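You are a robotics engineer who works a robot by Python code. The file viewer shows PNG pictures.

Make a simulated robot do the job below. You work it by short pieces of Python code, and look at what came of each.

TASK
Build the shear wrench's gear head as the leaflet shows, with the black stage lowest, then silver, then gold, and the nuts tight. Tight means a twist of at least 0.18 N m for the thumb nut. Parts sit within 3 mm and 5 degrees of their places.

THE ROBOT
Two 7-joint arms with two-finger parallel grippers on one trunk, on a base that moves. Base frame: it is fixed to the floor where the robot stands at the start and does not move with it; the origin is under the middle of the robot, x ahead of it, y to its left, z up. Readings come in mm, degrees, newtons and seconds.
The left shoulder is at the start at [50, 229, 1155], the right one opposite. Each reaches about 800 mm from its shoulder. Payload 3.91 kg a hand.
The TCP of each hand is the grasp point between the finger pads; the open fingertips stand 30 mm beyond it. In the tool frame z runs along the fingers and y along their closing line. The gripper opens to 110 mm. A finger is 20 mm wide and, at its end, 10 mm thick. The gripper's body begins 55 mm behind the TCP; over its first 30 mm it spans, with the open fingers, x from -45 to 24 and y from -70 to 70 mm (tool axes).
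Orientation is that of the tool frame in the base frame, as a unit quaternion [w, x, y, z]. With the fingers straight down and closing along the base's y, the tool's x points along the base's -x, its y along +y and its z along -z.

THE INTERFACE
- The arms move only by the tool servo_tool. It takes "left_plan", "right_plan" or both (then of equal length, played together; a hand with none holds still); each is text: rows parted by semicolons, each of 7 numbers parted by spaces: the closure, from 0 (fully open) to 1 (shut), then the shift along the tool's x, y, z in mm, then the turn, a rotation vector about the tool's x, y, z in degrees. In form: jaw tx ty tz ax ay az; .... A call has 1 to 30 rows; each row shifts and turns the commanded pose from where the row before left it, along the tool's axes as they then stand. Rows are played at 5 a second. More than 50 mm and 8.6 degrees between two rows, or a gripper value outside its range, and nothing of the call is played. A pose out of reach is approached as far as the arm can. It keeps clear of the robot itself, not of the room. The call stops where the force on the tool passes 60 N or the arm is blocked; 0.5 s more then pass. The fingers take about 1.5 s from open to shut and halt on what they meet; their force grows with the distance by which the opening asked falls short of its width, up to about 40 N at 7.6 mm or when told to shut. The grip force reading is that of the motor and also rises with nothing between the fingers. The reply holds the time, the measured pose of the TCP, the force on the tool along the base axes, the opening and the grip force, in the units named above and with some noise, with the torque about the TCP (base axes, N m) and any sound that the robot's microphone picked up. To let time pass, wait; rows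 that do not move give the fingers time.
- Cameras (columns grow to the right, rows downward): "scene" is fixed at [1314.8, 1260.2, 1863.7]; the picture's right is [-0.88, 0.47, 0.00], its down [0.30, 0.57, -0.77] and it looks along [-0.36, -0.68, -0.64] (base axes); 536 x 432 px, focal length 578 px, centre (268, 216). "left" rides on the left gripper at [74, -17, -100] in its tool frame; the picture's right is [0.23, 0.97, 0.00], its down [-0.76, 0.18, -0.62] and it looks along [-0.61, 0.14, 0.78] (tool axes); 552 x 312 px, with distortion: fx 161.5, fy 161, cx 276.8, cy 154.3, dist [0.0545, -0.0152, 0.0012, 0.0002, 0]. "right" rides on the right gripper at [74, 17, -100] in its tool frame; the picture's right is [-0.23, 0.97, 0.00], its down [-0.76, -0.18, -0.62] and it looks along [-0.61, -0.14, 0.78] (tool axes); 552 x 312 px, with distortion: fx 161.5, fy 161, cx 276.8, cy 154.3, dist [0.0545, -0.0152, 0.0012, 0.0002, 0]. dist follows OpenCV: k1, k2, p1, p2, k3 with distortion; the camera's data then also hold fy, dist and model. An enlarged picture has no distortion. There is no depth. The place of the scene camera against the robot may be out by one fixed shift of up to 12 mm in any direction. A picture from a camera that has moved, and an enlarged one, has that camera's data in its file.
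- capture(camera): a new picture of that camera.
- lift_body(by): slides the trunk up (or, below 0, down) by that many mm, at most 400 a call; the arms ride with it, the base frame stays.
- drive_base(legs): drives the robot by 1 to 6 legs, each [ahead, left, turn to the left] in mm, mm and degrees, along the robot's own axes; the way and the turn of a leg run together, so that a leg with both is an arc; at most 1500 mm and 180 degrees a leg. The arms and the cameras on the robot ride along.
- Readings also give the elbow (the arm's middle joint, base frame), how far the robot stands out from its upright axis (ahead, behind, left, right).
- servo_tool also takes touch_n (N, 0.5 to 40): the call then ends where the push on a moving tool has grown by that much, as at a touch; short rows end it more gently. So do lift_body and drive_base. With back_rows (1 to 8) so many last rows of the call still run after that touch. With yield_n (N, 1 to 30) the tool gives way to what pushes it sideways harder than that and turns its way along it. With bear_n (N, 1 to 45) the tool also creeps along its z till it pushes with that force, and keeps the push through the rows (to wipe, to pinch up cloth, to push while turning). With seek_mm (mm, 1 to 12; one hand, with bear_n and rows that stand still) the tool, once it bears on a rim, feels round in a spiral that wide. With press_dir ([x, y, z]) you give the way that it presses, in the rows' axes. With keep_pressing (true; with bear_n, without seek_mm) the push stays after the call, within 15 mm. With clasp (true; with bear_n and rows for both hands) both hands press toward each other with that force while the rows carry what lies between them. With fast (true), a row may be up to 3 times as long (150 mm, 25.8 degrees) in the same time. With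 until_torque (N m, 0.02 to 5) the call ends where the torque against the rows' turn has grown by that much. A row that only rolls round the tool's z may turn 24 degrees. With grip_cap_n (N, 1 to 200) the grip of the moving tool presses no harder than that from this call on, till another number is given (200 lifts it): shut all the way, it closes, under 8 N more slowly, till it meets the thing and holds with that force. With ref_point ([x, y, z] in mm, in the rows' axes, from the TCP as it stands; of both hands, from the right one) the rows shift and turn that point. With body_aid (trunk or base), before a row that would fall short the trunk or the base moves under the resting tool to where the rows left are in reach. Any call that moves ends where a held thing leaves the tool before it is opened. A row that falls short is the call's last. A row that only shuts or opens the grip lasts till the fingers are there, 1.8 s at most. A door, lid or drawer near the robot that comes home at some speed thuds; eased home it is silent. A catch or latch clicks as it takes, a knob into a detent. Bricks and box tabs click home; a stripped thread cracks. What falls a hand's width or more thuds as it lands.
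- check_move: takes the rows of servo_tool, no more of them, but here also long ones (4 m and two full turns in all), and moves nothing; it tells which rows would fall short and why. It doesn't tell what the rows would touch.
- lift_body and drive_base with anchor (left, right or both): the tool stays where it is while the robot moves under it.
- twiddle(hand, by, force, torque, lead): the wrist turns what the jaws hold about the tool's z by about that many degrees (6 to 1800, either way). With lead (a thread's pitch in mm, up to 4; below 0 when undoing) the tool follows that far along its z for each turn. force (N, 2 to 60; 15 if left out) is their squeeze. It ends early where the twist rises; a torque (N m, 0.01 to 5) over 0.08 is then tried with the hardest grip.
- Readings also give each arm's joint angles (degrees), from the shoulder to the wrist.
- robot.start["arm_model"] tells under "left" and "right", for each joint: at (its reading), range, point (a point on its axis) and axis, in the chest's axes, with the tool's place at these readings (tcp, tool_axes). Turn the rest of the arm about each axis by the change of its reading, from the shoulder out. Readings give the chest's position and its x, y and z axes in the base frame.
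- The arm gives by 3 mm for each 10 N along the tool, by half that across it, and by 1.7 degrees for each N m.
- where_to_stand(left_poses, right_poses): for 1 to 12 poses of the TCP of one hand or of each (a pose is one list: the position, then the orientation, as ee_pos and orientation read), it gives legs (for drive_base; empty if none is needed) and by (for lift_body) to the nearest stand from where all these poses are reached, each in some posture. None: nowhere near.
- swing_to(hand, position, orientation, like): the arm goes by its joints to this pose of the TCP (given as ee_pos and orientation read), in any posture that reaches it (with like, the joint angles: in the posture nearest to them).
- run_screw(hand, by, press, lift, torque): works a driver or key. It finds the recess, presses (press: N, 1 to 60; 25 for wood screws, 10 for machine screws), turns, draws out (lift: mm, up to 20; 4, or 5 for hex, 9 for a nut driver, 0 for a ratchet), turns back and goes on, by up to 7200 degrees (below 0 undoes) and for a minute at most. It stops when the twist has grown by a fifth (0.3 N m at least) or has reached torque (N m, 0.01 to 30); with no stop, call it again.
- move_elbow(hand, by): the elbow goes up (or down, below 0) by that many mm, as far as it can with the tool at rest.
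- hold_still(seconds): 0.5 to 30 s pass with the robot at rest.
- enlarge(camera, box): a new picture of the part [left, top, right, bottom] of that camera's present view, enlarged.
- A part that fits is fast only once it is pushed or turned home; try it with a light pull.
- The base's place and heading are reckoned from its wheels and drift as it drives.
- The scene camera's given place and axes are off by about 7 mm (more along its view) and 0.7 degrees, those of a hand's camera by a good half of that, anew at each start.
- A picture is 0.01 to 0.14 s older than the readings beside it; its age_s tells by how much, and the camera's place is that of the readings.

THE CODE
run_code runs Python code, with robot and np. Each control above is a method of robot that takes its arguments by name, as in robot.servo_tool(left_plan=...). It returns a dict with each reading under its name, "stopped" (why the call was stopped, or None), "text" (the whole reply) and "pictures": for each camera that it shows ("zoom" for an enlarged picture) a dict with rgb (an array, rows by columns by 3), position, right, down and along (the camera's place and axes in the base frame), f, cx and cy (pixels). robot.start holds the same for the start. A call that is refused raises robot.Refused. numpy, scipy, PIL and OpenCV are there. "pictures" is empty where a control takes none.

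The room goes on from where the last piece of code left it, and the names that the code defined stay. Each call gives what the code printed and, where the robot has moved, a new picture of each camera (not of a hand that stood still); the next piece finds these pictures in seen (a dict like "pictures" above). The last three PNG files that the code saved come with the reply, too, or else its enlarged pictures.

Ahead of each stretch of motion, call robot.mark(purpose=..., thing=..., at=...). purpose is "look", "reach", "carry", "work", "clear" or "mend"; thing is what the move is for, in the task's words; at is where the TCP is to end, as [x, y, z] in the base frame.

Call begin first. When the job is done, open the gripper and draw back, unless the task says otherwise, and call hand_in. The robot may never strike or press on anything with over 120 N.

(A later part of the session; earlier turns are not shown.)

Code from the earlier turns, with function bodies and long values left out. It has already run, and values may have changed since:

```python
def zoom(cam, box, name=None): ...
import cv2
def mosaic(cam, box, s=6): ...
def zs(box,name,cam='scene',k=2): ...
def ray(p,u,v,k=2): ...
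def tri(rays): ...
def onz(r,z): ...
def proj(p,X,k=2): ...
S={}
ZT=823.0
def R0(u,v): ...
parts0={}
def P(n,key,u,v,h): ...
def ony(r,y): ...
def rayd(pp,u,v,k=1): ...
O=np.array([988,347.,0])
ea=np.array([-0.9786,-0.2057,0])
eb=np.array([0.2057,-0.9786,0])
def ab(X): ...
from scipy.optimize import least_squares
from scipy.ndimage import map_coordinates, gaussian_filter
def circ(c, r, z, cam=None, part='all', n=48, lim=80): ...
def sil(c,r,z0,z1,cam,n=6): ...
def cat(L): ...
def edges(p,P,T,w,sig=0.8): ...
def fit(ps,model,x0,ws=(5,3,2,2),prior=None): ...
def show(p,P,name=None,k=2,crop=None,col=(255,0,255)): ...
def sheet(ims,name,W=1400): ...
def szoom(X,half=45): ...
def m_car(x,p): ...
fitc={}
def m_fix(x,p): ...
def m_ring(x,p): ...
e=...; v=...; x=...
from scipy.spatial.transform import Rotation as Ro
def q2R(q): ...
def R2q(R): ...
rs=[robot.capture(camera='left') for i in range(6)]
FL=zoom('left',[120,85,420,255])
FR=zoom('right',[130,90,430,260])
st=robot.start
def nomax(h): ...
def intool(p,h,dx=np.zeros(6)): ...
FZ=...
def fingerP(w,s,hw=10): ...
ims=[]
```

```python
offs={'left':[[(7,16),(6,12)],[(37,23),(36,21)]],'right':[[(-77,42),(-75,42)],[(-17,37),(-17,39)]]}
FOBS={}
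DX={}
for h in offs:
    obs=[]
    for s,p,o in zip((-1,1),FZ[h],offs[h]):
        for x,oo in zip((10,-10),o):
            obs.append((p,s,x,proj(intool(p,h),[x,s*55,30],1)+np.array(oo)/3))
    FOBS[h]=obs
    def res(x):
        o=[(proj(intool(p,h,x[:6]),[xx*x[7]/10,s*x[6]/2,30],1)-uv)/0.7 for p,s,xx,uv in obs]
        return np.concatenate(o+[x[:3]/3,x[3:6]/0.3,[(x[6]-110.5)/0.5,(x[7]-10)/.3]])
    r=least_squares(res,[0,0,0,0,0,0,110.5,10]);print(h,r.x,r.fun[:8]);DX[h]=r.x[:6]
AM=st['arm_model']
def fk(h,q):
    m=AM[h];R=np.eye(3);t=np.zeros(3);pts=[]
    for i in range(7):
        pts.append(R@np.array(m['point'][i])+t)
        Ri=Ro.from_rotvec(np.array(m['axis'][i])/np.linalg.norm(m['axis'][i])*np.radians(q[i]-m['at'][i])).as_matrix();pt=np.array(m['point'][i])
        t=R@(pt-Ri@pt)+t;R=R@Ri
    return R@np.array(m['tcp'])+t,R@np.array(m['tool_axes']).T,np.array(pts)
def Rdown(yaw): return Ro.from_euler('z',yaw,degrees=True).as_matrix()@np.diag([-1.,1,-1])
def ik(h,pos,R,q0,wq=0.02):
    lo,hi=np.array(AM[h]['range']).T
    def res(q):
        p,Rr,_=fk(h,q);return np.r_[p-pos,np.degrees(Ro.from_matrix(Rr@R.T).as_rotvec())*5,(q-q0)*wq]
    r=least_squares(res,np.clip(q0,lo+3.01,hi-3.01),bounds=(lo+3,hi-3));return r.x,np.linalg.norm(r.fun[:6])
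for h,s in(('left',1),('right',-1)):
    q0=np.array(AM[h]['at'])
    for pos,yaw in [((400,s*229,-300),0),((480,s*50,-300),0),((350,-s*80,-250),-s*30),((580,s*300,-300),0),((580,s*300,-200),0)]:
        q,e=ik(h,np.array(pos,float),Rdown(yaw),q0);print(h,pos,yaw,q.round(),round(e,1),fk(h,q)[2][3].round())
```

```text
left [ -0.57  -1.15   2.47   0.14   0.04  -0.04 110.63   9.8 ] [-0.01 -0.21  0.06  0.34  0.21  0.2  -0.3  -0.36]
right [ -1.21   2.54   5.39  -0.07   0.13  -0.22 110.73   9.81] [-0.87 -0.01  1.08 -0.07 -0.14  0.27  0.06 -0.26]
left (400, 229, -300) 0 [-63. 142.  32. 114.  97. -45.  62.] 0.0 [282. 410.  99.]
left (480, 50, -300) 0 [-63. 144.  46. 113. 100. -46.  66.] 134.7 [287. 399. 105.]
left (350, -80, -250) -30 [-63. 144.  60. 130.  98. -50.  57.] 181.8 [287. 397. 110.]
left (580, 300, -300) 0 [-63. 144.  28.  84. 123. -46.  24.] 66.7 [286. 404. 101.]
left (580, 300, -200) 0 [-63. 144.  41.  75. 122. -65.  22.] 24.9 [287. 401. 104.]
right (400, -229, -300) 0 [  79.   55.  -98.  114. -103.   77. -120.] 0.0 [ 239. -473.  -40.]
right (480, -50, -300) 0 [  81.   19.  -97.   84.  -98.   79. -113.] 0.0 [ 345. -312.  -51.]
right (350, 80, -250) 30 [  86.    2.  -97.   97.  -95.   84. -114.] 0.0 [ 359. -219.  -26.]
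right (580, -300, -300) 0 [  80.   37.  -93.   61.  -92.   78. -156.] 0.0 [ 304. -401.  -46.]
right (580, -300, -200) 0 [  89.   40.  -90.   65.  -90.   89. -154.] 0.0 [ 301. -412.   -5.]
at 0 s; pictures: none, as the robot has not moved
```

```python
import itertools
h='left'
for seed in itertools.product([80],[40],[-95,95],[100],[-100,100],[-77,77],[-100,0,100]):
    q,e=ik(h,np.array((480,229,-260.)),Rdown(0),np.array(seed,float))
    if e<1: print(seed,q.round(),round(e,1),fk(h,q)[2][3].round())
h='right'
for seed in itertools.product([80],[40],[-95],[100],[-100,100],[-77,77],[-100,0,100]):
    q,e=ik(h,np.array((480,-229,-260.)),Rdown(0),np.array(seed,float))
    if e<1: print(h,seed,q.round(),round(e,1),fk(h,q)[2][3].round())
```

```text
(80, 40, -95, 100, -100, -77, -100) [ 113.   37. -137.   97.  -73.   57. -133.] 0.0 [292. 403.  87.]
(80, 40, -95, 100, -100, -77, 0) [ 109.   40. -130.   97.  -77.   62. -131.] 0.0 [289. 416.  68.]
(80, 40, -95, 100, -100, -77, 100) [  46.   34.  -39.   97.   55. -112.   39.] 0.0 [ 250.  394. -171.]
(80, 40, -95, 100, -100, 77, -100) [  84.   47.  -94.   97.  -95.   82. -130.] 0.0 [274. 443. -26.]
(80, 40, -95, 100, -100, 77, 0) [  85.   47.  -96.   97.  -94.   81. -130.] 0.0 [274. 443. -21.]
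(80, 40, -95, 100, 100, -77, -100) [ 84.  47. -94.  97.  85. -82.  50.] 0.0 [274. 443. -25.]
(80, 40, -95, 100, 100, -77, 0) [ 86.  47. -97.  97.  86. -80.  50.] 0.0 [275. 443. -18.]
(80, 40, -95, 100, 100, -77, 100) [ 87.  47. -99.  97.  87. -79.  50.] 0.0 [276. 442. -14.]
(80, 40, -95, 100, 100, 77, -100) [ 117.   33. -144.   97.  114.  -52.   45.] 0.0 [295. 386. 108.]
(80, 40, -95, 100, 100, 77, 0) [ 117.   33. -144.   97.  114.  -52.   45.] 0.0 [295. 386. 108.]
(80, 40, -95, 100, 100, 77, 100) [ 115.   35. -140.   97.  110.  -55.   46.] 0.0 [293. 396.  97.]
right (80, 40, -95, 100, -100, -77, -100) [ 113.   37. -137.   97.  -73.   57. -133.] 0.0 [ 292. -403.   87.]
right (80, 40, -95, 100, -100, -77, 0) [ 109.   40. -130.   97.  -77.   62. -131.] 0.0 [ 289. -416.   68.]
right (80, 40, -95, 100, -100, -77, 100) [  46.   34.  -39.   97.   55. -112.   39.] 0.0 [ 250. -394. -171.]
right (80, 40, -95, 100, -100, 77, -100) [  84.   47.  -94.   97.  -95.   82. -130.] 0.0 [ 274. -443.  -26.]
right (80, 40, -95, 100, -100, 77, 0) [  85.   47.  -96.   97.  -94.   81. -130.] 0.0 [ 274. -443.  -21.]
right (80, 40, -95, 100, 100, -77, -100) [ 84.  47. -94.  97.  85. -82.  50.] 0.0 [ 274. -443.  -25.]
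right (80, 40, -95, 100, 100, -77, 0) [ 86.  47. -97.  97.  86. -80.  50.] 0.0 [ 275. -443.  -18.]
right (80, 40, -95, 100, 100, -77, 100) [ 87.  47. -99.  97.  87. -79.  50.] 0.0 [ 276. -442.  -14.]
right (80, 40, -95, 100, 100, 77, -100) [ 117.   32. -144.   97.  114.  -52.   45.] 0.0 [ 295. -386.  108.]
right (80, 40, -95, 100, 100, 77, 0) [ 117.   33. -144.   97.  114.  -52.   45.] 0.0 [ 295. -386.  108.]
right (80, 40, -95, 100, 100, 77, 100) [ 115.   35. -140.   97.  110.  -55.   46.] 0.0 [ 294. -396.   97.]
at 0 s; pictures: none, as the robot has not moved
```

```python
rd=dict(st); LOG=[]
def upd(r):
    global rd
    for k,v in r.items():
        if k!='pictures': rd[k]=v
    LOG.append({k:v for k,v in r.items() if k!='pictures'})
    return r
def pose(h): return np.array(rd[h+'_ee_pos'],float),q2R(rd[h+'_orientation'])
def yawof(R): return np.degrees(np.arctan2(-R[1,0],-R[0,0]))
def status(h=None):
    for hh in ([h] if h else ['left','right']):
        p_,R_=pose(hh)
        print(hh,p_,'yaw %.2f'%yawof(R_),'tilt',np.degrees(R_[:2,2]),'F',rd[hh+'_contact_force'],'M',rd[hh+'_moment'],'w',rd[hh+'_gripper_width'],rd[hh+'_finger_force'],'q',np.round(rd[hh+'_joint angles']).astype(int))
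    print('t',rd['clock'],'base',rd['robot x, y, heading'],'chest',rd['chest position'],'stopped',rd['stopped'])
def W(a,b,z=0): return O+a*ea+b*eb+np.array([0,0,z])
HA=191.87
def leg(p0,p1):
    dth=(p1[2]-p0[2]+180)%360-180;th=np.radians(dth);c,s=np.cos(np.radians(p0[2])),np.sin(np.radians(p0[2]))
    d=np.array([[c,s],[-s,c]])@(np.array(p1[:2])-np.array(p0[:2]))
    V=np.eye(2) if abs(th)<1e-6 else np.array([[np.sin(th),-(1-np.cos(th))],[1-np.cos(th),np.sin(th)]])/th
    v=np.linalg.solve(V,d);return [round(float(v[0]),1),round(float(v[1]),1),round(float(dth),2)]
def legpath(p0,legs,n=12):
    out=[np.array(p0,float)]
    for l in legs:
        for i in range(n):
            p=out[-1].copy();a=np.radians(p[2]+l[2]/n/2)
            p[:2]+=np.array([[np.cos(a),-np.sin(a)],[np.sin(a),np.cos(a)]])@np.array(l[:2])/n;p[2]+=l[2]/n;out.append(p)
    return np.array(out)
E=[*W(340,-856)[:2],HA+90-360]
b0=rd['robot x, y, heading']
mid=[-20,830,0]
legs=[leg(b0,mid),leg(mid,E)];print(E,legs)
pp=legpath(b0,legs);print(np.linalg.norm(pp[:,:2]-[437,799],axis=1).round())
qL,e=ik('left',np.array([440,170,1030-1155.]),Rdown(20),np.array([86,47,-97,97,86,-80,50.]));print(qL,e,fk('left',qL)[2][3])
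qR,e=ik('right',np.array([420,-200,1030-1155.]),Rdown(0),np.array([86,47,-97,97,-94,81,-130.]));print(qR,e,fk('right',qR)[2][3])
for t in np.linspace(0,1,6):
    print(fk('left',np.array(AM['left']['at'])*(1-t)+qL*t)[0])
```

```text
[np.float64(479.19680000000005), np.float64(1114.7436), -78.13] [[-21.7, 829.3, -0.1], [225.2, 579.5, -78.13]]
[909. 850. 792. 737. 684. 634. 588. 547. 512. 485. 466. 457. 458. 442. 427. 411. 396. 381. 368. 355. 344. 334. 327. 321. 319.]
[100.37  43.27 -91.13 105.83  98.9  -93.68  82.77] 0.004750763506874417 [285.53 426.96  42.71]
[  99.76   50.04  -89.76  111.42  -81.32   94.88 -118.24] 0.003099597173417446 [ 261.27 -453.77   36.48]
[362.2 349.4 -57.5]
[350.56 396.54 -86.83]
[ 364.93  373.35 -130.09]
[ 396.82  300.05 -151.19]
[ 421.99  218.01 -145.38]
[ 440.  170. -125.]
at 0 s; pictures: none, as the robot has not moved
```

```python
from scipy.spatial.transform import Slerp
CMD={}
JAW={'left':0.0,'right':0.0}
def jaw(w): return float(np.clip(1-w/110.,0,1))
def path(p0,R0,wps,R1=None,blend=40,rf=(0,1),vmax=46,wmax=8.0,acc=18,nmin=1):
    pts=[np.array(p0,float)]+[np.array(w,float) for w in wps]
    D=[pts[0]]
    for i in range(1,len(pts)):
        if i<len(pts)-1:
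            a=pts[i]-pts[i-1];b=pts[i+1]-pts[i];la,lb=np.linalg.norm(a)+1e-9,np.linalg.norm(b)+1e-9
            bl=blend[i-1] if isinstance(blend,(list,tuple)) else blend
            ra=min(bl,la*(0.999 if i==1 else .5));rb=min(bl,lb*(0.999 if i==len(pts)-2 else .5))
            A=pts[i]-a/la*ra;B=pts[i]+b/lb*rb
            D+=[(1-t)**2*A+2*t*(1-t)*pts[i]+t*t*B for t in np.linspace(0,1,12)]
        else: D.append(pts[i])
    D=np.array(D);s=np.r_[0,np.cumsum(np.linalg.norm(np.diff(D,axis=0),axis=1)+1e-9)];Lp=s[-1]
    R1=R0 if R1 is None else R1
    rv=Ro.from_matrix(R1@R0.T).as_rotvec();ang=np.degrees(np.linalg.norm(rv))
    for n in range(nmin,200):
        k=max(1,min(vmax/acc,n/2+.5));i=np.arange(n)
        wgt=np.minimum(np.minimum(i+1,n-i)/k,1);u=np.cumsum(wgt)/wgt.sum()
        fr=np.clip((u-rf[0])/(rf[1]-rf[0]),0,1);du=np.diff(np.r_[0,u])*Lp
        if du.max()<=vmax and du[0]<=acc*1.3 and (np.diff(np.r_[0,fr])*ang).max()<=wmax: break
    P=np.stack([np.interp(u*Lp,s,D[:,j]) for j in range(3)],1)
    return [(P[j],Ro.from_rotvec(rv*fr[j]).as_matrix()@R0) for j in range(n)]
def rows(p0,R0,seq,jw):
    out=[];p,R=p0,R0
    for j,(p1,R1) in enumerate(seq):
        d=R.T@(p1-p);rv=np.degrees(Ro.from_matrix(R.T@R1).as_rotvec())
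        out.append('%.4f %.3f %.3f %.3f %.3f %.3f %.3f'%((jw[j] if isinstance(jw,(list,np.ndarray)) else jw),*d,*rv));p,R=p1,R1
    return out
def go(h,wps,R1=None,w=None,start=None,check=False,tail=0,wfrom=0,kw={},**pk):
    p0,R0=start if start is not None else pose(h)
    seq=path(p0,R0,wps,R1,**pk);seq+=[seq[-1]]*tail
    jw=[JAW[h]]*len(seq)
    if w is not None:
        jw=[JAW[h] if j<wfrom else jaw(w) for j in range(len(seq))]
    rr=rows(p0,R0,seq,jw)
    if check: return robot.check_move(**{h+'_plan':'; '.join(rr[:30])})['text']
    for i in range(0,len(rr),30):
        r=upd(robot.servo_tool(**{h+'_plan':'; '.join(rr[i:i+30])},**kw))
        if r['stopped']: break
    JAW[h]=jw[-1];CMD[h]=seq[-1]
    return r
robot.mark(purpose='reach',thing='black sun gear',at=[420,-200,1030])
r=go('right',[[420,-200,1030]],Rdown(0),w=40);print(r['text'])
robot.mark(purpose='reach',thing='black carrier',at=[440,170,1030])
r=upd(robot.swing_to(hand='left',position=[440,170,1030],orientation=R2q(Rdown(20)),like=[float(v) for v in qL]));status()
```

```text
clock: 2.1
left_ee_pos: [362.0, 350.1, 1097.9]
left_orientation: [0.0, -0.001, 1.0, 0.0]
left_contact_force: [0.6, -0.6, 0.0]
left_moment: [0.0, 0.01, -0.02]
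left_gripper_width: 110.0
left_finger_force: 0.1
left_joint angles: [-14.9, 115.9, 26.8, 115.4, 116.8, -88.0, 34.4]
left_elbow: [103.2, 504.2, 1289.1]
right_ee_pos: [421.6, -198.3, 1031.6]
right_orientation: [0.0, 0.0, 1.0, 0.0]
right_contact_force: [-0.9, 0.3, 0.1]
right_moment: [0.0, -0.02, 0.03]
right_gripper_width: 40.4
right_finger_force: 0.0
right_joint angles: [100.8, 49.6, -90.7, 110.9, -80.8, 94.5, -118.4]
right_elbow: [259.9, -452.0, 1195.7]
right joints allow a turn about the tool's z of: [290.0, -50.0]
trunk travel left (down, up): [-375.0, 128.0]
robot x, y, heading: [2.4, 0.7, 0.1]
stands out: [468.0, 295.0, 577.0, 512.0]
chest position: [1.1, 0.1, 1154.6]
chest axes: [[1.0, 0.0, 0.0], [0.0, 1.0, -0.0001], [0.0, 0.0001, 1.0]]
left [ 440.   169.7 1031.6] yaw 20.39 tilt [0. 0.] F [0.2, -1.0, 0.2] M [0.0, 0.0, -0.03] w 110.0 0.1 q [ 99  43 -88 106  98 -95  83]
right [ 421.7 -198.  1031.6] yaw -0.00 tilt [0. 0.] F [0.1, -0.4, 1.0] M [0.03, -0.05, 0.05] w 40.4 0.1 q [ 103   50  -93  111  -80   93 -119]
t 6.5 base [2.4, 0.7, 0.1] chest [-0.5, 0.9, 1153.0] stopped None
at 6 s; pictures: scene, right, left
```

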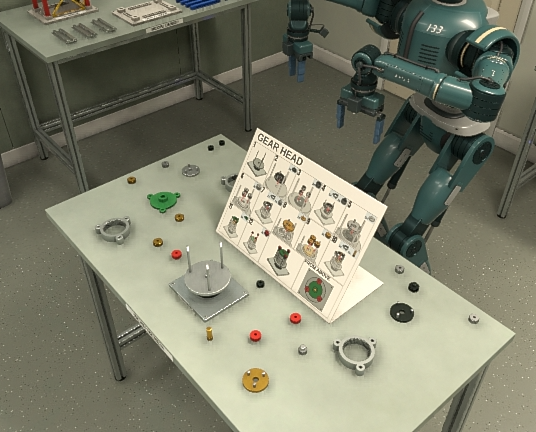

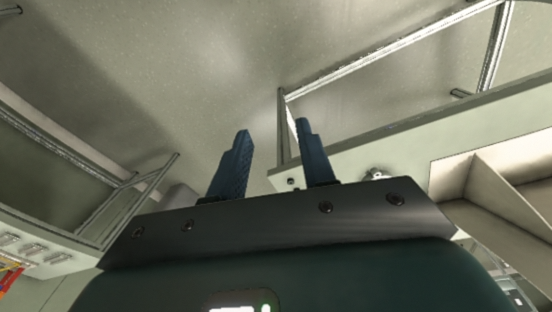

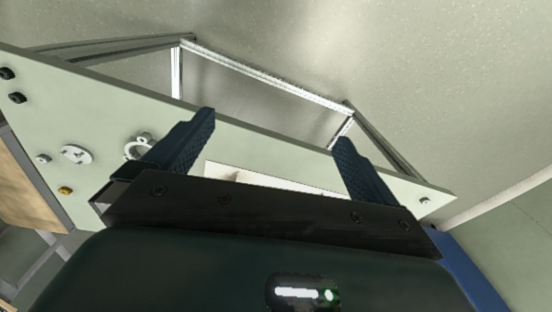

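```python
def camrel(h,pp=None):
    pp=pp or robot.capture(camera=h)['pictures'][h]
    p_,Rt=pose(h);A=np.stack([pp['right'],pp['down'],pp['along']],1)
    An,t=nomax(h)
    return Rt.T@(pp['position']-p_),np.degrees(Ro.from_matrix(Rt.T@A@An.T).as_rotvec())
for h in ['left','right']:
    print(h,camrel(h,seen[h]),camrel(h))
    f=fk(h,rd[h+'_joint angles']);print(f[0]+rd['chest position'],yawof(f[1]))
    print(camrel(h,zoom(h,[200,100,320,168])))
print(r['text'])
p=zs([275,20,395,150],'a.png');PS1=p
```

```text
left (array([  72.48,  -16.47, -100.1 ]), array([-0.01,  0.03,  0.03])) (array([  72.48,  -16.47, -100.1 ]), array([-0.01,  0.03,  0.03]))
[ 439.34  170.71 1030.16] 20.24839489733627
(array([  72.48,  -16.47, -100.1 ]), array([-0.01,  0.03,  0.03]))
right (array([ 73.3,  17.7, -99.9]), array([-0.01, -0.  , -0.03])) (array([ 73.3,  17.7, -99.9]), array([-0.01, -0.  , -0.03]))
[ 421.28 -197.36 1031.73] 0.06519252585828239
(array([ 73.3,  17.7, -99.9]), array([-0.01, -0.  , -0.03]))
clock: 6.5
left_ee_pos: [440.0, 169.7, 1031.6]
left_orientation: [0.0, -0.177, 0.984, 0.0]
left_contact_force: [0.2, -1.0, 0.2]
left_moment: [0.0, 0.0, -0.03]
left_gripper_width: 110.0
left_finger_force: 0.1
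left_joint angles: [98.6, 43.2, -88.5, 105.8, 98.0, -95.4, 83.3]
left_elbow: [283.0, 427.1, 1190.4]
right_ee_pos: [421.7, -198.0, 1031.6]
right_orientation: [0.0, 0.0, 1.0, 0.0]
right_contact_force: [0.1, -0.4, 1.0]
right_moment: [0.03, -0.05, 0.05]
right_gripper_width: 40.4
right_finger_force: 0.1
right_joint angles: [103.0, 49.5, -93.1, 110.9, -79.8, 93.3, -118.6]
right_elbow: [261.3, -454.1, 1203.6]
trunk travel left (down, up): [-375.0, 128.0]
robot x, y, heading: [2.4, 0.7, 0.1]
stands out: [488.0, 295.0, 487.0, 513.0]
chest position: [-0.5, 0.9, 1153.0]
chest axes: [[1.0, 0.0, 0.0002], [0.0, 1.0, -0.0001], [-0.0002, 0.0001, 1.0]]
at 6 s; pictures: a.png
```

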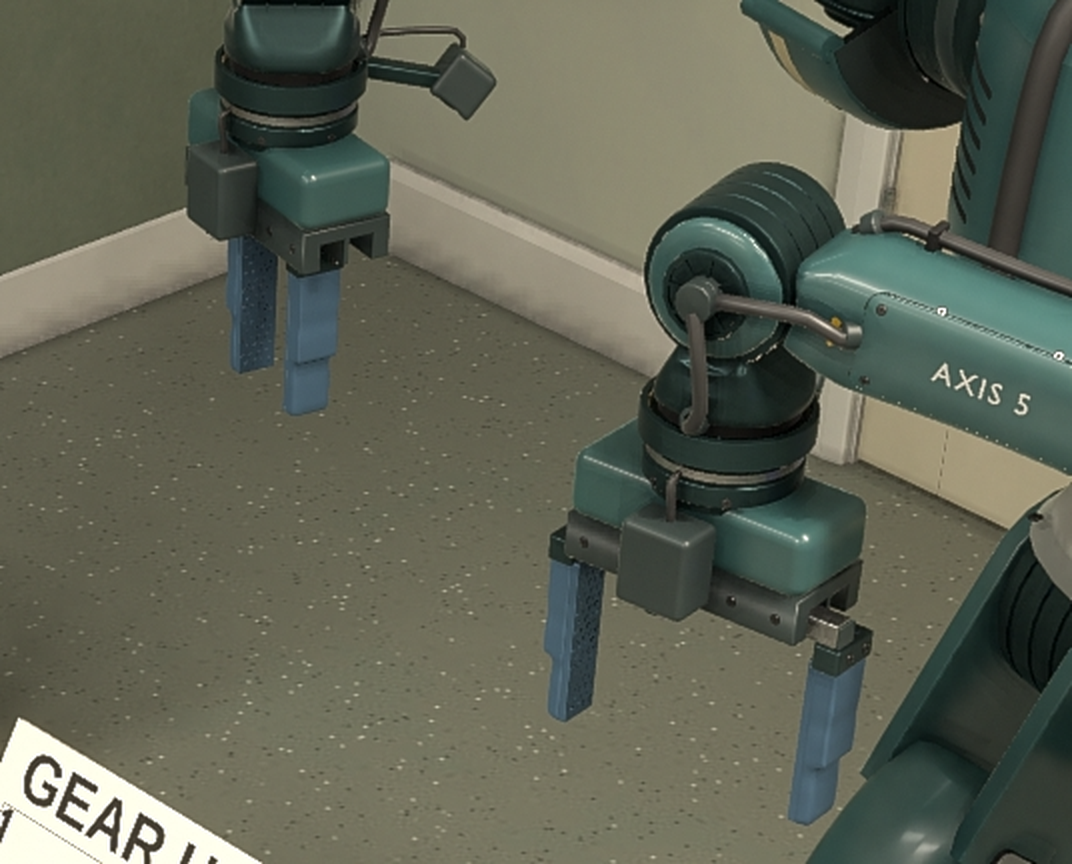

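```python
robot.mark(purpose='reach',thing='black carrier',at=[736,719,1030])
r=upd(robot.drive_base(legs=legs));status();print(E)
```

```text
left [ 735.2  693.2 1030.8] yaw -60.51 tilt [0. 0.] F [-0.1, 0.3, 0.1] M [0.0, 0.01, 0.02] w 110.0 0.1 q [ 98  43 -88 106  98 -95  83]
right [ 369.5  650.9 1031.4] yaw -80.76 tilt [ 0.01 -0.16] F [0.0, -0.4, -0.6] M [-0.02, 0.01, 0.0] w 40.4 0.1 q [ 103   50  -93  111  -80   93 -119]
t 19.3 base [498.6, 1095.1, -80.9] chest [498.4, 1099.0, 1154.7] stopped None
[np.float64(479.19680000000005), np.float64(1114.7436), -78.13]
at 19 s; pictures: scene, right, left
```

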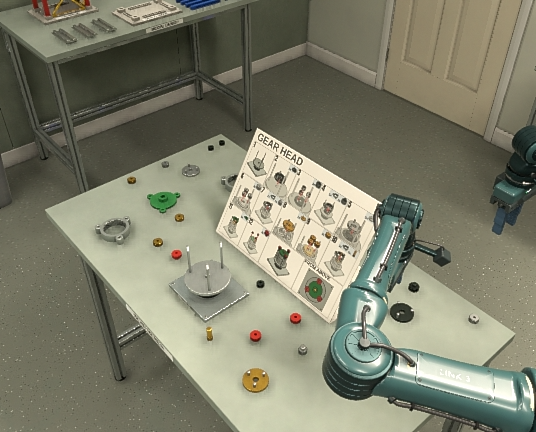

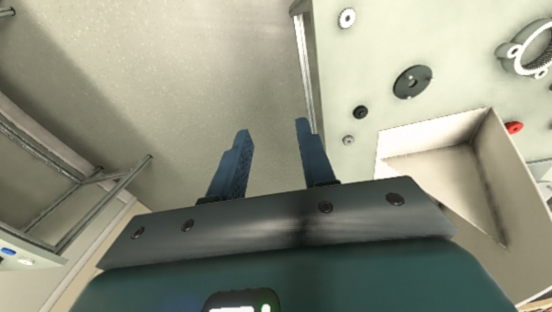

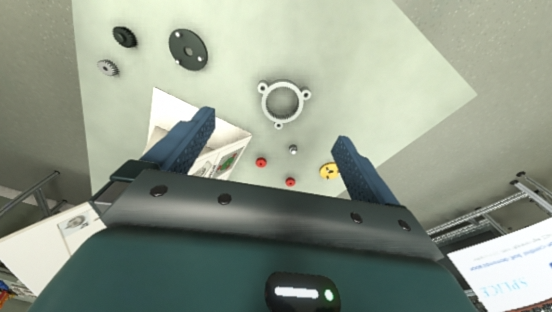

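```python
SHOTS=[]
def toolcam(p,h):
    An,t=nomax(h);A=np.stack([p['right'],p['down'],p['along']],1)
    R=Ro.from_matrix(A@An.T).as_matrix();return np.array(p['position'])-R@t,R
SRC={'v':'rd'}
def setcam(p):
    h=p['h'];An,t=nomax(h);dx=DX[h]
    T,R=p['tool_'+SRC['v']]
    A=R@Ro.from_rotvec(np.radians(dx[3:])).as_matrix()@An
    p.update(position=T+R@(t+dx[:3]),right=A[:,0],down=A[:,1],along=A[:,2],T=T,R=R);return p
def shot(h,X,k=6):
    T,R=pose(h);An,t=nomax(h);dx=DX[h]
    d=(R@An).T@(np.array(X,float)-(T+R@(t+dx[:3])))
    uv=cv2.projectPoints(d[None],np.zeros(3),np.zeros(3),np.array([[161.5,0,276.8],[0,161,154.3],[0,0,1]]),np.array([0.0545,-0.0152,0.0012,0.0002,0]))[0].ravel()
    w,hh=276/k,156/k
    u=np.clip(uv[0],w,552-w);v=np.clip(uv[1],hh,312-hh)
    p=dict(zoom(h,[float(u-w),float(v-hh),float(u+w),float(v+hh)]))
    p['h']=h;p['tool_cam']=toolcam(p,h);p['tool_rd']=(T,R);p['w']=rd[h+'_gripper_width'];p['clock']=rd['clock']
    SHOTS.append(p);return setcam(p)
def arc(c,r,z,a0,a1,n):
    t=np.radians(np.linspace(a0,a1,n));return np.stack([c[0]+r*np.cos(t),c[1]+r*np.sin(t),0*t+z],1),np.stack([-np.sin(t),np.cos(t),0*t],1)
def Mcar(rp,pins=True,bottom=True):
    def m(x,p):
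        cx,cy,z,ang=x[:4];c=(cx,cy);cam=p['position']
        L=[circ(c,27.4,z+6.7,cam,'far',n=72,lim=88),circ(c,6.4,z+6.9,n=24)]
        if bottom: L.append(circ(c,27.4,z+0.3,cam,'near',n=60))
        for i in range(3):
            a=np.radians(ang+120*i);q=(cx+rp*np.cos(a),cy+rp*np.sin(a))
            if pins: L+=[sil(q,2.95,z+8,z+17,cam),circ(q,2.95,z+7,cam,'near',n=14),circ(q,2.95,z+17.7,cam,'far',n=14,lim=80)]
        return cat(L)
    return m
def Mring(x,p):
    cx,cy,z,ang=x[:4];c=(cx,cy);L=[]
    for i in range(3):
        a=ang+120*i;q=(cx+44.25*np.cos(np.radians(a)),cy+44.25*np.sin(np.radians(a)))
        L+=[arc(c,38.2,z+20.5,a+15,a+105,16),arc(q,9.45,z+20,a-110,a+110,14),circ(q,3.45,z+19.9,n=14)]
    return cat(L)
def grid_init(p,model,x0,rng=12,step=1.0,idx=(0,1)):
    if '_g' not in p: p['_g']=gaussian_filter(np.sqrt(p['rgb'].astype(np.float32)+4),(0.8,0.8,0))
    g=gaussian_filter(p['_g'],(1,1,0));gy,gx=np.gradient(g,axis=(0,1))
    P,T=model(np.array(x0,float),p);best=(-1,None);H,Wd=g.shape[:2]
    t=proj(p,P+0.05*T,1)-proj(p,P,1);t/=np.linalg.norm(t,axis=1)[:,None];
    for dx in np.arange(-rng,rng+.01,step):
        for dy in np.arange(-rng,rng+.01,step):
            uv=proj(p,P+[dx,dy,0],1).astype(int);ok=(uv[:,0]>=0)&(uv[:,0]<Wd)&(uv[:,1]>=0)&(uv[:,1]<H)
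            u,v=uv[ok].T;s=np.sqrt(np.linalg.norm(-gx[v,u]*t[ok,1:2]+gy[v,u]*t[ok,0:1],axis=1)).sum()
            if s>best[0]: best=(s,dx,dy)
    x=np.array(x0,float);x[0]+=best[1];x[1]+=best[2];return x
ims=[]
res0={}
for h in ['left','right']:
    for n,X,m in [('bc',[620.6,626.8,823,20.8],Mcar(21)),('ring2',[782.8,673.5,823,-54.9],Mring)]:
        if h=='right' and n=='ring2': continue
        p=shot(h,np.array(X[:3])+[0,0,10],4.5);x=grid_init(p,m,X,30);x,e=fit(p,m,x);print(h,n,x,e,p['tool_cam'][0]-p['tool_rd'][0]);res0[h,n]=(p,x)
        ims.append(show(p,m(x,p)[0],k=2,crop=30))
sheet(ims,'a.png')
```

```text
left bc [605.23 628.84 820.78  19.91] 0.25076213937750713 [ 1.43 -1.41  0.12]
left ring2 [766.81 671.51 818.1  -55.97] 0.27698523876981734 [ 1.43 -1.41  0.12]
right bc [604.25 628.32 820.27  20.17] 0.24065109051018138 [ 0.43 -0.84  1.14]
at 19 s; pictures: a.png
```

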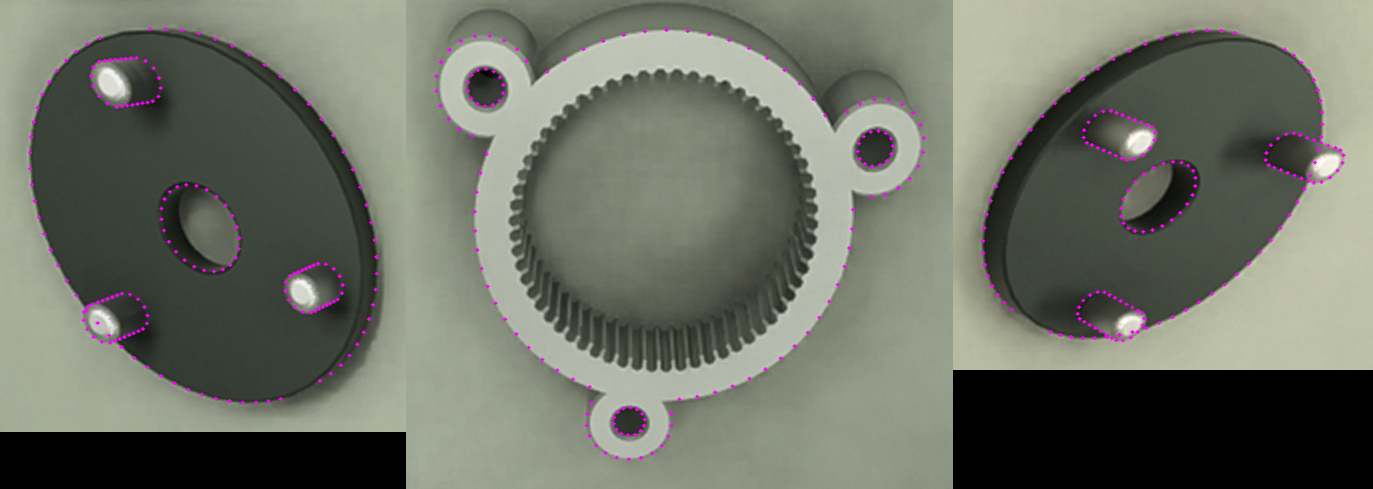

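```python
robot.mark(purpose='reach',thing='black carrier',at=[605,628.6,853])
r=go('left',[[605,628.6,950],[605,628.6,880]],Rdown(-40),w=70,rf=(0,0.75),blend=70);status('left')
p=shot('left',[605,628.6,830],4);x,e=fit(p,Mcar(21),grid_init(p,Mcar(21),[605,628.6,820,20],5,0.5));print(x,e,p['tool_cam'][0]-p['tool_rd'][0]);PB1=p
show(p,Mcar(21)(x,p)[0],'a.png');
```

```text
left [607.9 627.6 877.4] yaw -40.13 tilt [0.04 0.11] F [0.5, -0.7, 0.5] M [0.01, -0.01, -0.02] w 69.8 0.1 q [ 83  16 -96  82  84 -81 108]
t 21.1 base [498.7, 1095.1, -80.9] chest [498.5, 1098.2, 1155.9] stopped None
[602.67 634.15 826.02  18.95] 0.6432616305249668 [ 0.8  -1.78  0.33]
at 21 s; pictures: scene, left, a.png
```

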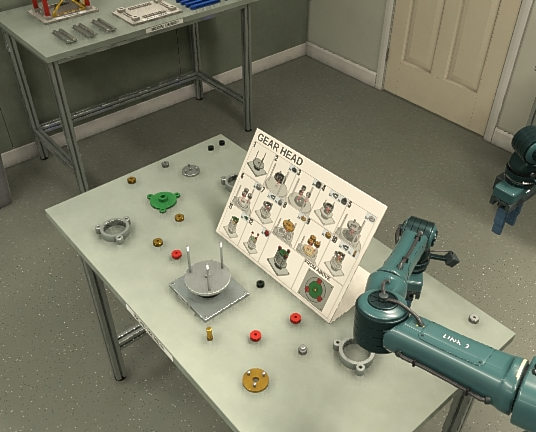

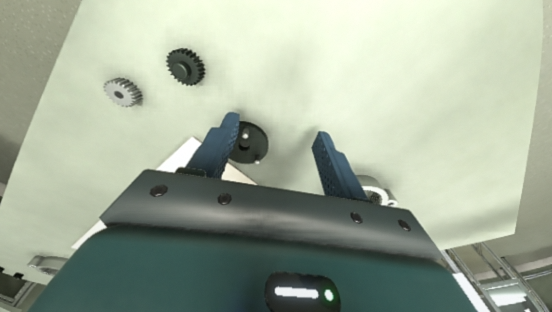

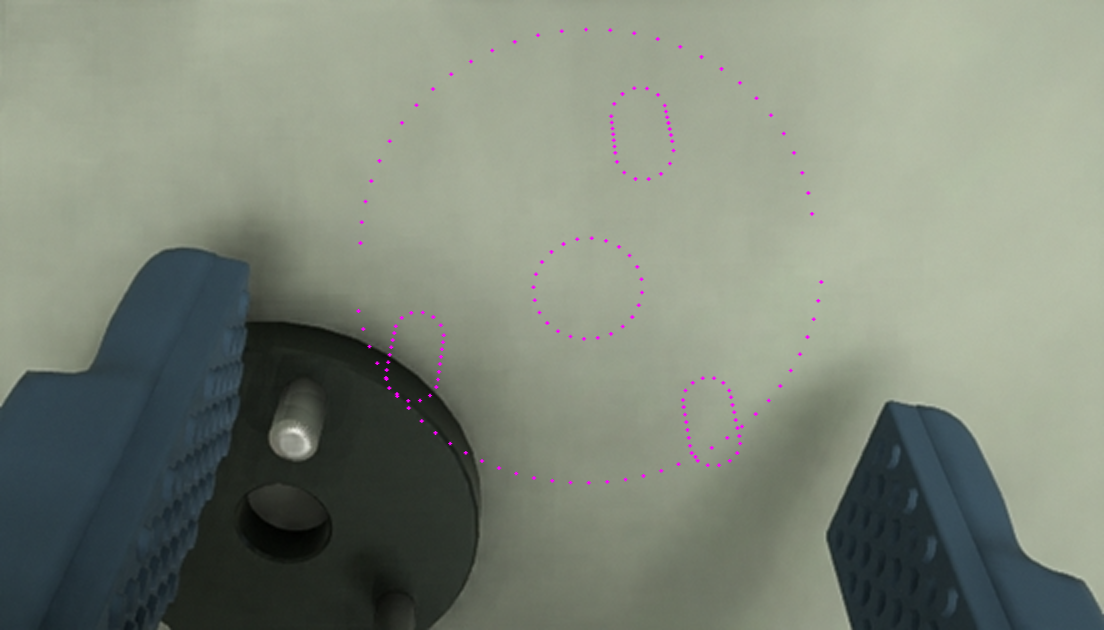

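```python
print(onz(ray(PB1,284,522),827))
pl=seen['left']
for n,q,z in [('bs',(183,68),842),('sp1',(119,94),832),('bc',(243,145),827)]: print(n,onz(rayd(pl,*q),z),parts0[n])
print({k:v for k,v in pl.items() if k!='rgb'})
p0,x=res0['left','bc'];print({k:v for k,v in p0.items() if k not in('rgb','_g')})
print(r['text'])
p=shot('left',[600,600,830],2);show(p,None,'a.png');
```

```text
[617.53 580.06 827.  ]
bs [533.07 586.98 842.  ] [548.98 579.76 845.  ]
sp1 [523.3  517.38 832.  ] [538.82 513.01 835.  ]
bc [618.63 578.03 827.  ] [621.27 627.23 831.  ]
{'position': array([541.1, 660.2, 977.8]), 'right': array([0.45, 0.89, 0.  ]), 'down': array([ 0.7 , -0.36,  0.62]), 'along': array([ 0.56, -0.28, -0.78]), 'f': 161.5, 'cx': 276.8, 'cy': 154.3, 'fy': 161.0, 'dist': array([ 0.05, -0.02,  0.  ,  0.  ,  0.  ]), 'model': 'radial', 'age_s': 0.092}
{'position': array([ 683.25,  748.18, 1128.33]), 'right': array([ 0.74,  0.68, -0.  ]), 'down': array([ 0.53, -0.57,  0.62]), 'along': array([ 0.42, -0.46, -0.78]), 'f': 745.0, 'cx': 640.1, 'cy': 577.8, 'age_s': 0.091, 'h': 'left', 'tool_cam': (array([ 736.63,  691.79, 1030.92]), array([[-0.49,  0.87, -0.  ],
       [ 0.87,  0.49,  0.  ],
       [ 0.  ,  0.  , -1.  ]])), 'tool_rd': (array([ 735.2,  693.2, 1030.8]), array([[-0.49,  0.87,  0.  ],
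       [ 0.87,  0.49,  0.  ],
       [ 0.  ,  0.  , -1.  ]])), 'w': 110.0, 'clock': 19.3, 'T': array([ 735.2,  693.2, 1030.8]), 'R': array([[-0.49,  0.87,  0.  ],
       [ 0.87,  0.49,  0.  ],
       [ 0.  ,  0.  , -1.  ]])}
clock: 21.1
left_ee_pos: [607.9, 627.6, 877.4]
left_orientation: [0.0, 0.343, 0.939, 0.001]
left_contact_force: [0.5, -0.7, 0.5]
left_moment: [0.01, -0.01, -0.02]
left_gripper_width: 69.8
left_finger_force: 0.1
left_joint angles: [82.9, 16.2, -96.2, 82.3, 84.4, -81.1, 107.6]
left_elbow: [845.7, 801.1, 1115.8]
right_ee_pos: [369.8, 650.7, 1031.3]
right_orientation: [0.001, 0.648, 0.762, -0.001]
right_contact_force: [0.2, -0.4, -0.2]
right_moment: [0.01, 0.01, -0.02]
right_gripper_width: 40.4
right_finger_force: 0.0
right_joint angles: [102.7, 49.5, -93.3, 111.0, -80.1, 93.0, -118.5]
right_elbow: [94.5, 771.0, 1203.6]
left joints allow a turn about the tool's z of: [280.0, -60.0]
trunk travel left (down, up): [-374.0, 129.0]
robot x, y, heading: [498.7, 1095.1, -80.9]
stands out: [539.0, 295.0, 358.0, 513.0]
chest position: [498.5, 1098.2, 1155.9]
chest axes: [[0.1604, -0.987, -0.0001], [0.987, 0.1604, 0.0001], [0.0, -0.0001, 1.0]]
at 21 s; pictures: a.png
```

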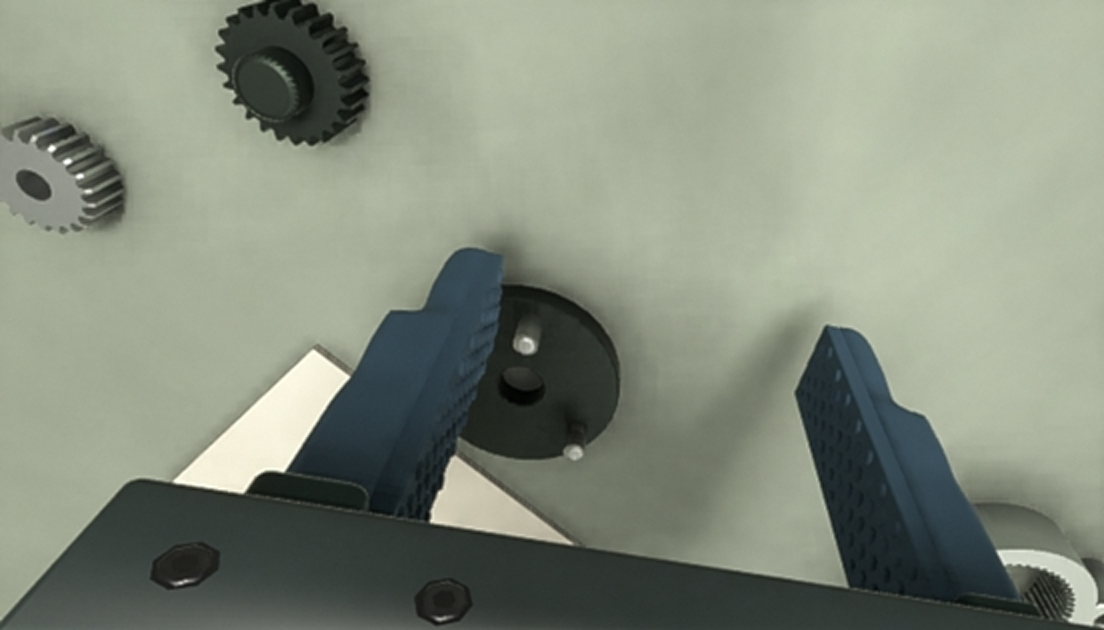

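```python
def fingermask(p,margin=1.5,held=None):
    H,Wd=p['rgb'].shape[:2];m=np.ones((H,Wd),np.uint8);T,R=p['T'],p['R'];w=p['w']/2
    boxes=[]
    for s in(-1,1):
        boxes+=[((-10-margin,10+margin),(s*(w-margin),s*(w+10+margin)),(0,30+margin)),((-10-margin,10+margin),(s*(w-margin),s*(w+15+margin)),(-50,4))]
    boxes.append(((-20,20+margin),(-55,55),(-75,-55+margin)))
    for bx in boxes:
        P=np.array(list(itertools.product(*bx)),float)@R.T+T
        cv2.fillConvexPoly(m,cv2.convexHull(np.clip(proj(p,P,1),-5000,5000).astype(np.int32)),0)
    if held is not None:
        cv2.fillConvexPoly(m,cv2.convexHull(np.clip(proj(p,held,1),-5000,5000).astype(np.int32)),0)
    p['mask']=m.astype(bool);return p
p=fingermask(shot('left',[617.5,580,830],4));x,e=fit(p,Mcar(21),grid_init(p,Mcar(21),[617.5,580,820,20],4,0.5));print(x,e);xbc=x
show(p,Mcar(21)(x,p)[0],'a.png')
def Rtilt(yaw,t): return Rdown(yaw)@Ro.from_euler('y',-t,degrees=True).as_matrix()   # body leans to the tool's +x
def world_ik(h,pos,R):
    C=np.array(rd['chest axes']).T;c=np.array(rd['chest position'])
    q,e=ik(h,C.T@(np.array(pos)-c),C.T@R,np.array(rd[h+'_joint angles']));return q,e,fk(h,q)[2]@C.T+c
top=np.array([623.7,541,1089]);bot=np.array([779.67-17.7,569.6-2,820])
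for t in (0,10,13):
    R=Rtilt(-100,t);tip=np.array([x[0],x[1],823]);T=tip-30*R[:,2]
    q,e,pts=world_ik('left',T,R);wr=pts[5];fa=(pts[5]-pts[3]);fa/=np.linalg.norm(fa);ax=np.cross(fa,R[:,2]);ax/=np.linalg.norm(ax)
    Eg=bot+np.linspace(0,1,200)[:,None]*(top-bot);d=Eg-wr;al=np.abs(d@ax);ra=np.linalg.norm(d-np.outer(d@ax,ax),axis=1)
    print(t,T,q.round(),e,wr,'clear',np.hypot(np.maximum(al-42,0),np.maximum(ra-29,0)).min(),'cable',min(np.linalg.norm(Eg-(wr+s*50*ax),axis=1).min() for s in(-1,1)))
```

```text
[617.62 579.83 819.81  17.76] 0.22503509006711725
0 [617.62 579.83 853.  ] [ 81.  11. -97.  67.  85. -78.  38.] 0.012312271765617304 [ 617.61  579.89 1043.  ] clear 0.0 cable 5.673895242649317
10 [618.52 584.96 852.54] [  83.   17. -101.   80.   78.  -69.   47.] 0.008620113916932716 [ 624.23  617.51 1039.66] clear 27.872887538160597 cable 33.104963770504845
13 [618.79 586.48 852.23] [  84.   18. -103.   83.   75.  -66.   50.] 0.00787520329532817 [ 626.19  628.62 1037.36] clear 38.189748314729464 cable 42.77866248866973
at 21 s; pictures: a.png
```

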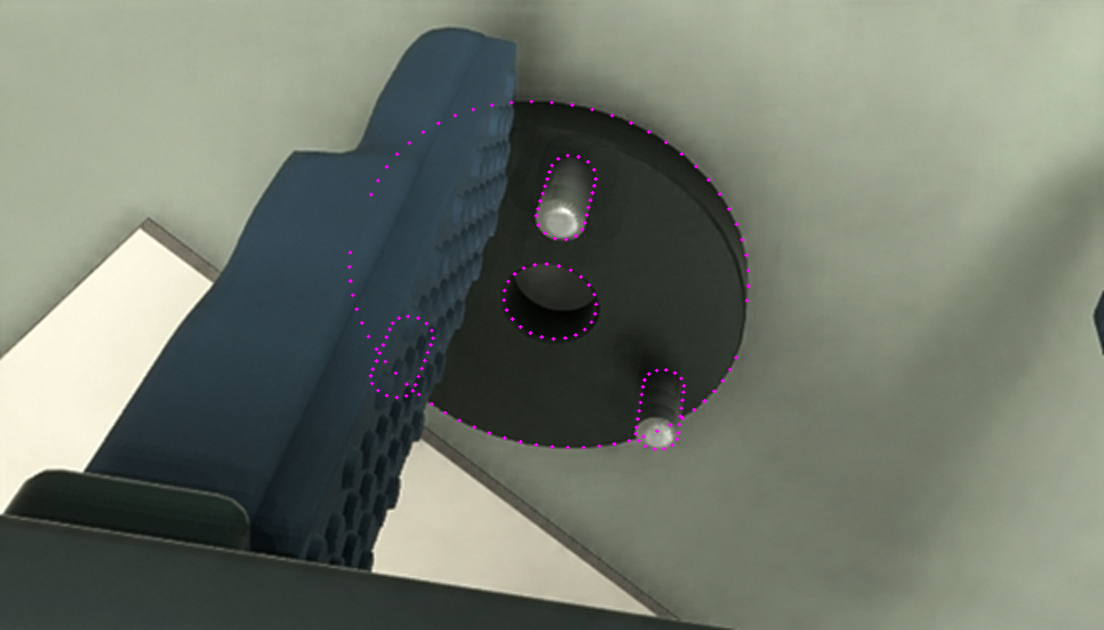

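```python
Rg=Rtilt(-102.2,8)
def tcp(tip,R): return np.array(tip,float)-30*R[:,2]
tgt=tcp([617.6,579.8,833],Rg)
robot.mark(purpose='reach',thing='black carrier',at=list(map(float,tcp([617.6,579.8,823],Rg))))
r=go('left',[tcp([617.6,579.8,853],Rg),tgt],Rg,rf=(0,0.72),blend=10,vmax=20,acc=8);status('left');print(tgt)
p=fingermask(shot('left',[617.5,580,830],3.3));x,e=fit(p,Mcar(21),grid_init(p,Mcar(21),xbc,4,0.5));print(x,e,p['tool_cam'][0]-p['tool_rd'][0])
show(p,Mcar(21)(x,p)[0],'a.png');
```

```text
left [618.  584.3 863.7] yaw -102.12 tilt [-1.82 -7.93] F [0.7, -0.5, 0.7] M [0.04, 0.0, 0.02] w 69.8 0.1 q [  84   16 -100   78   81  -71   43]
t 24.1 base [498.7, 1095.1, -80.9] chest [498.4, 1099.1, 1156.1] stopped None
[618.48 583.88 862.71]
[617.46 577.63 819.35  17.77] 0.2587732581668626 [1.66 0.45 1.2 ]
at 24 s; pictures: scene, left, a.png
```

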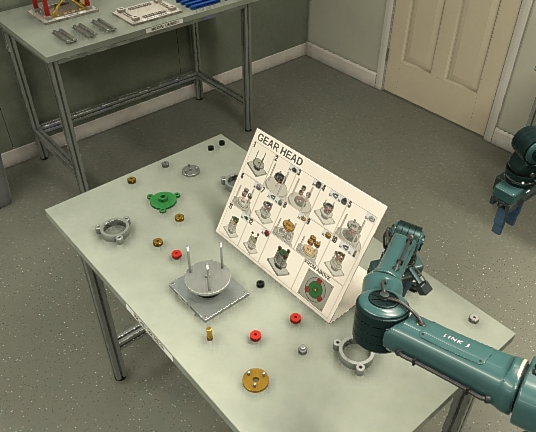

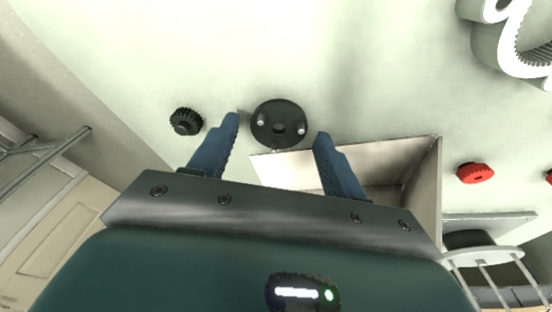

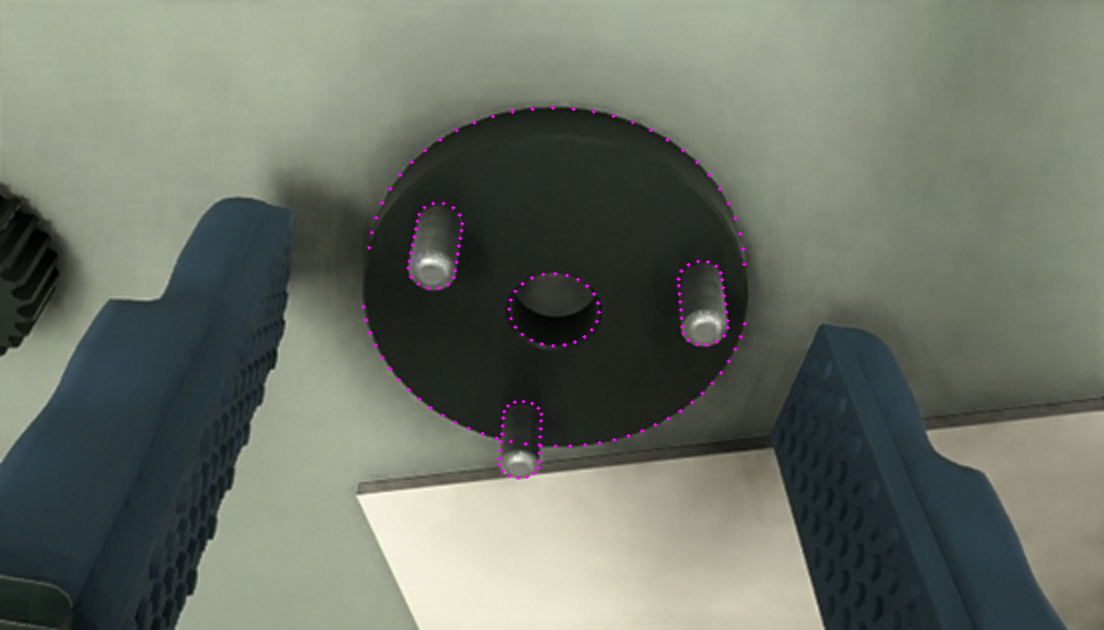

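```python
SRC['v']='cam'
def cpose(h): return toolcam(robot.capture(camera=h)['pictures'][h],h)
def grip(h,w,**kw):
    JAW[h]=jaw(w);return upd(robot.servo_tool(**{h+'_plan':'%.4f 0 0 0 0 0 0'%JAW[h]},**kw))
setcam(p);x,e=fit(p,Mcar(21),x);print(x)
T,R=cpose('left')
tgt=tcp([x[0],x[1],x[2]+2.8],Rg)
r=go('left',[tgt],Rg,start=(T,R),vmax=6,acc=4);print(cpose('left')[0]-tgt)
r=grip('left',49);status('left')
p=fingermask(shot('left',[617.5,580,830],3.3),1);x,e=fit(p,Mcar(21),x);print(x,e,'tip',p['T']+30*p['R'][:,2])
show(p,Mcar(21)(x,p)[0],'a.png');
```

```text
[619.1  578.08 820.55  17.79]
[-1.67 -2.64  0.37]
left [616.5 581.4 851.9] yaw -102.12 tilt [-1.61 -7.47] F [0.2, 0.8, 0.2] M [0.0, -0.02, -0.02] w 53.9 23.4 q [  82   15 -100   76   80  -71   42]
t 26.1 base [498.7, 1095.1, -80.9] chest [498.4, 1099.1, 1156.2] stopped None
[617.48 577.85 820.72  17.93] 0.3256933183522788 tip [617.2  576.83 823.79]
at 26 s; pictures: scene, left, a.png
```

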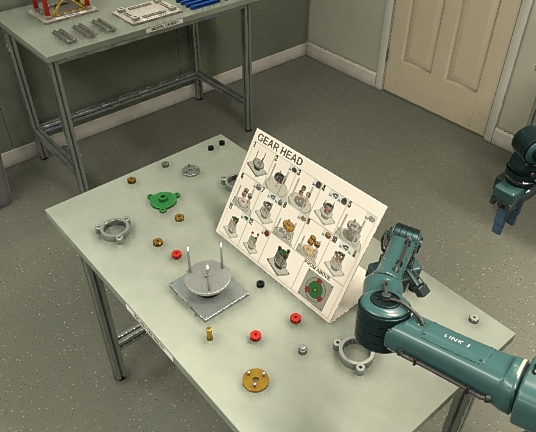

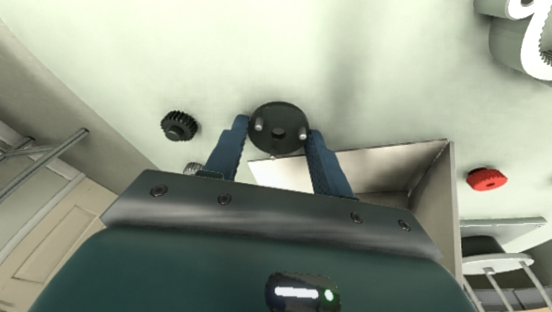

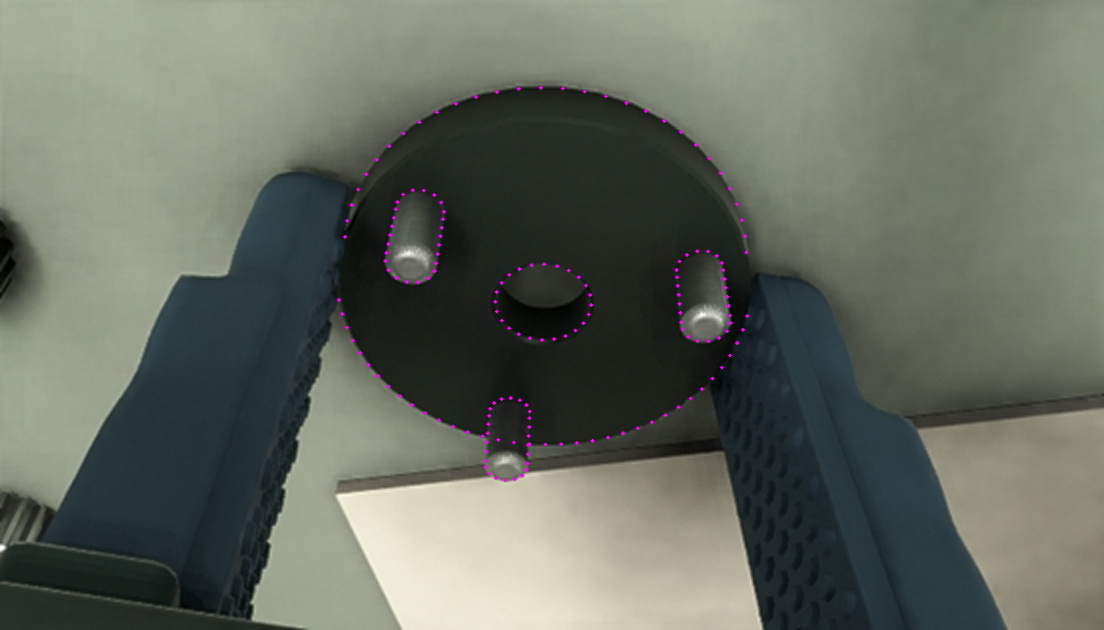

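```python
HELD={}
def remember(h,name,p,x):
    HELD[h]=dict(name=name,c=p['R'].T@(np.array(x[:3])-p['T']),R=p['R'].T@Ro.from_euler('z',x[3] if len(x)>3 else 0,degrees=True).as_matrix())
remember('left','bc',p,x);print(HELD)
def Msun(Rg_,H=22):
    def m(x,p):
        cx,cy,z=x[:3];c=(cx,cy);cam=p['position']
        return cat([circ(c,5.95,z+H-1,cam,'far',n=24,lim=85),circ(c,5.95,z+12,cam,'near',n=24),sil(c,5.95,z+13,z+H-2,cam),circ(c,5.0,z+H,n=24)])
    return m
def B(xf,yf,z):
    bx,by,th=rd['robot x, y, heading'];c,s=np.cos(np.radians(th)),np.sin(np.radians(th));return np.array([bx+c*xf-s*yf,by+s*xf+c*yf,z])
def go2(L=None,Rr=None,kw={}):
    seqs={};
    for h,a in(('left',L),('right',Rr)):
        a=dict(a);p0,R0=cpose(h);w=a.pop('w',None);dl=a.pop('delay',0);wf=a.pop('wfrom',0)
        seq=[(p0,R0)]*dl+path(p0,R0,**a);seqs[h]=(p0,R0,seq,w,wf)
    n=max(len(s[2]) for s in seqs.values());rr={}
    for h,(p0,R0,seq,w,wf) in seqs.items():
        seq=seq+[seq[-1]]*(n-len(seq));jw=[JAW[h] if (w is None or j<wf) else jaw(w) for j in range(n)]
        rr[h]=rows(p0,R0,seq,jw);JAW[h]=jw[-1];CMD[h]=seq[-1]
    for i in range(0,n,30):
        r=upd(robot.servo_tool(left_plan='; '.join(rr['left'][i:i+30]),right_plan='; '.join(rr['right'][i:i+30]),**kw))
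        if r['stopped']: break
    return r
T,R=cpose('left')
robot.mark(purpose='reach',thing='black sun gear',at=[533.5,586.5,885])
r=go2(dict(wps=[T+[2,12,45],B(430,130,960),B(400,200,1030)],R1=Rtilt(-81,8),rf=(0.3,1),acc=12),
      dict(wps=[[533.5,586.5,960],[533.5,586.5,885]],R1=Rdown(-81),w=30,delay=5,blend=70,acc=12))
status()
p=fingermask(shot('right',[533.5,586.5,835],6));m=Msun(13);x,e=fit(p,m,grid_init(p,m,[533.5,586.5,820.5],5,0.5),prior=[50,50,0.1]);print(x,e)
show(p,m(x,p)[0],'a.png');
```

```text
{'left': {'name': 'bc', 'c': array([ 1.46,  0.06, 32.9 ]), 'R': array([[ 0.49,  0.86, -0.13],
       [ 0.87, -0.5 ,  0.  ],
       [-0.07, -0.12, -0.99]])}}
left [ 758.4  734.3 1029. ] yaw -81.37 tilt [ 1.1  -8.19] F [0.1, 0.4, -1.6] M [0.0, 0.01, 0.0] w 53.9 23.1 q [102  54 -92 122  93 -90  67]
right [533.9 587.9 885.2] yaw -80.76 tilt [ 0.01 -0.16] F [-0.9, -0.1, -0.4] M [-0.01, -0.02, 0.03] w 30.2 0.1 q [  87   16 -100   78  -90   79 -118]
t 29.4 base [498.7, 1095.1, -80.9] chest [498.0, 1098.9, 1153.6] stopped None
[532.05 582.58 820.5 ] 0.29141562643010793
at 29 s; pictures: scene, right, left, a.png
```

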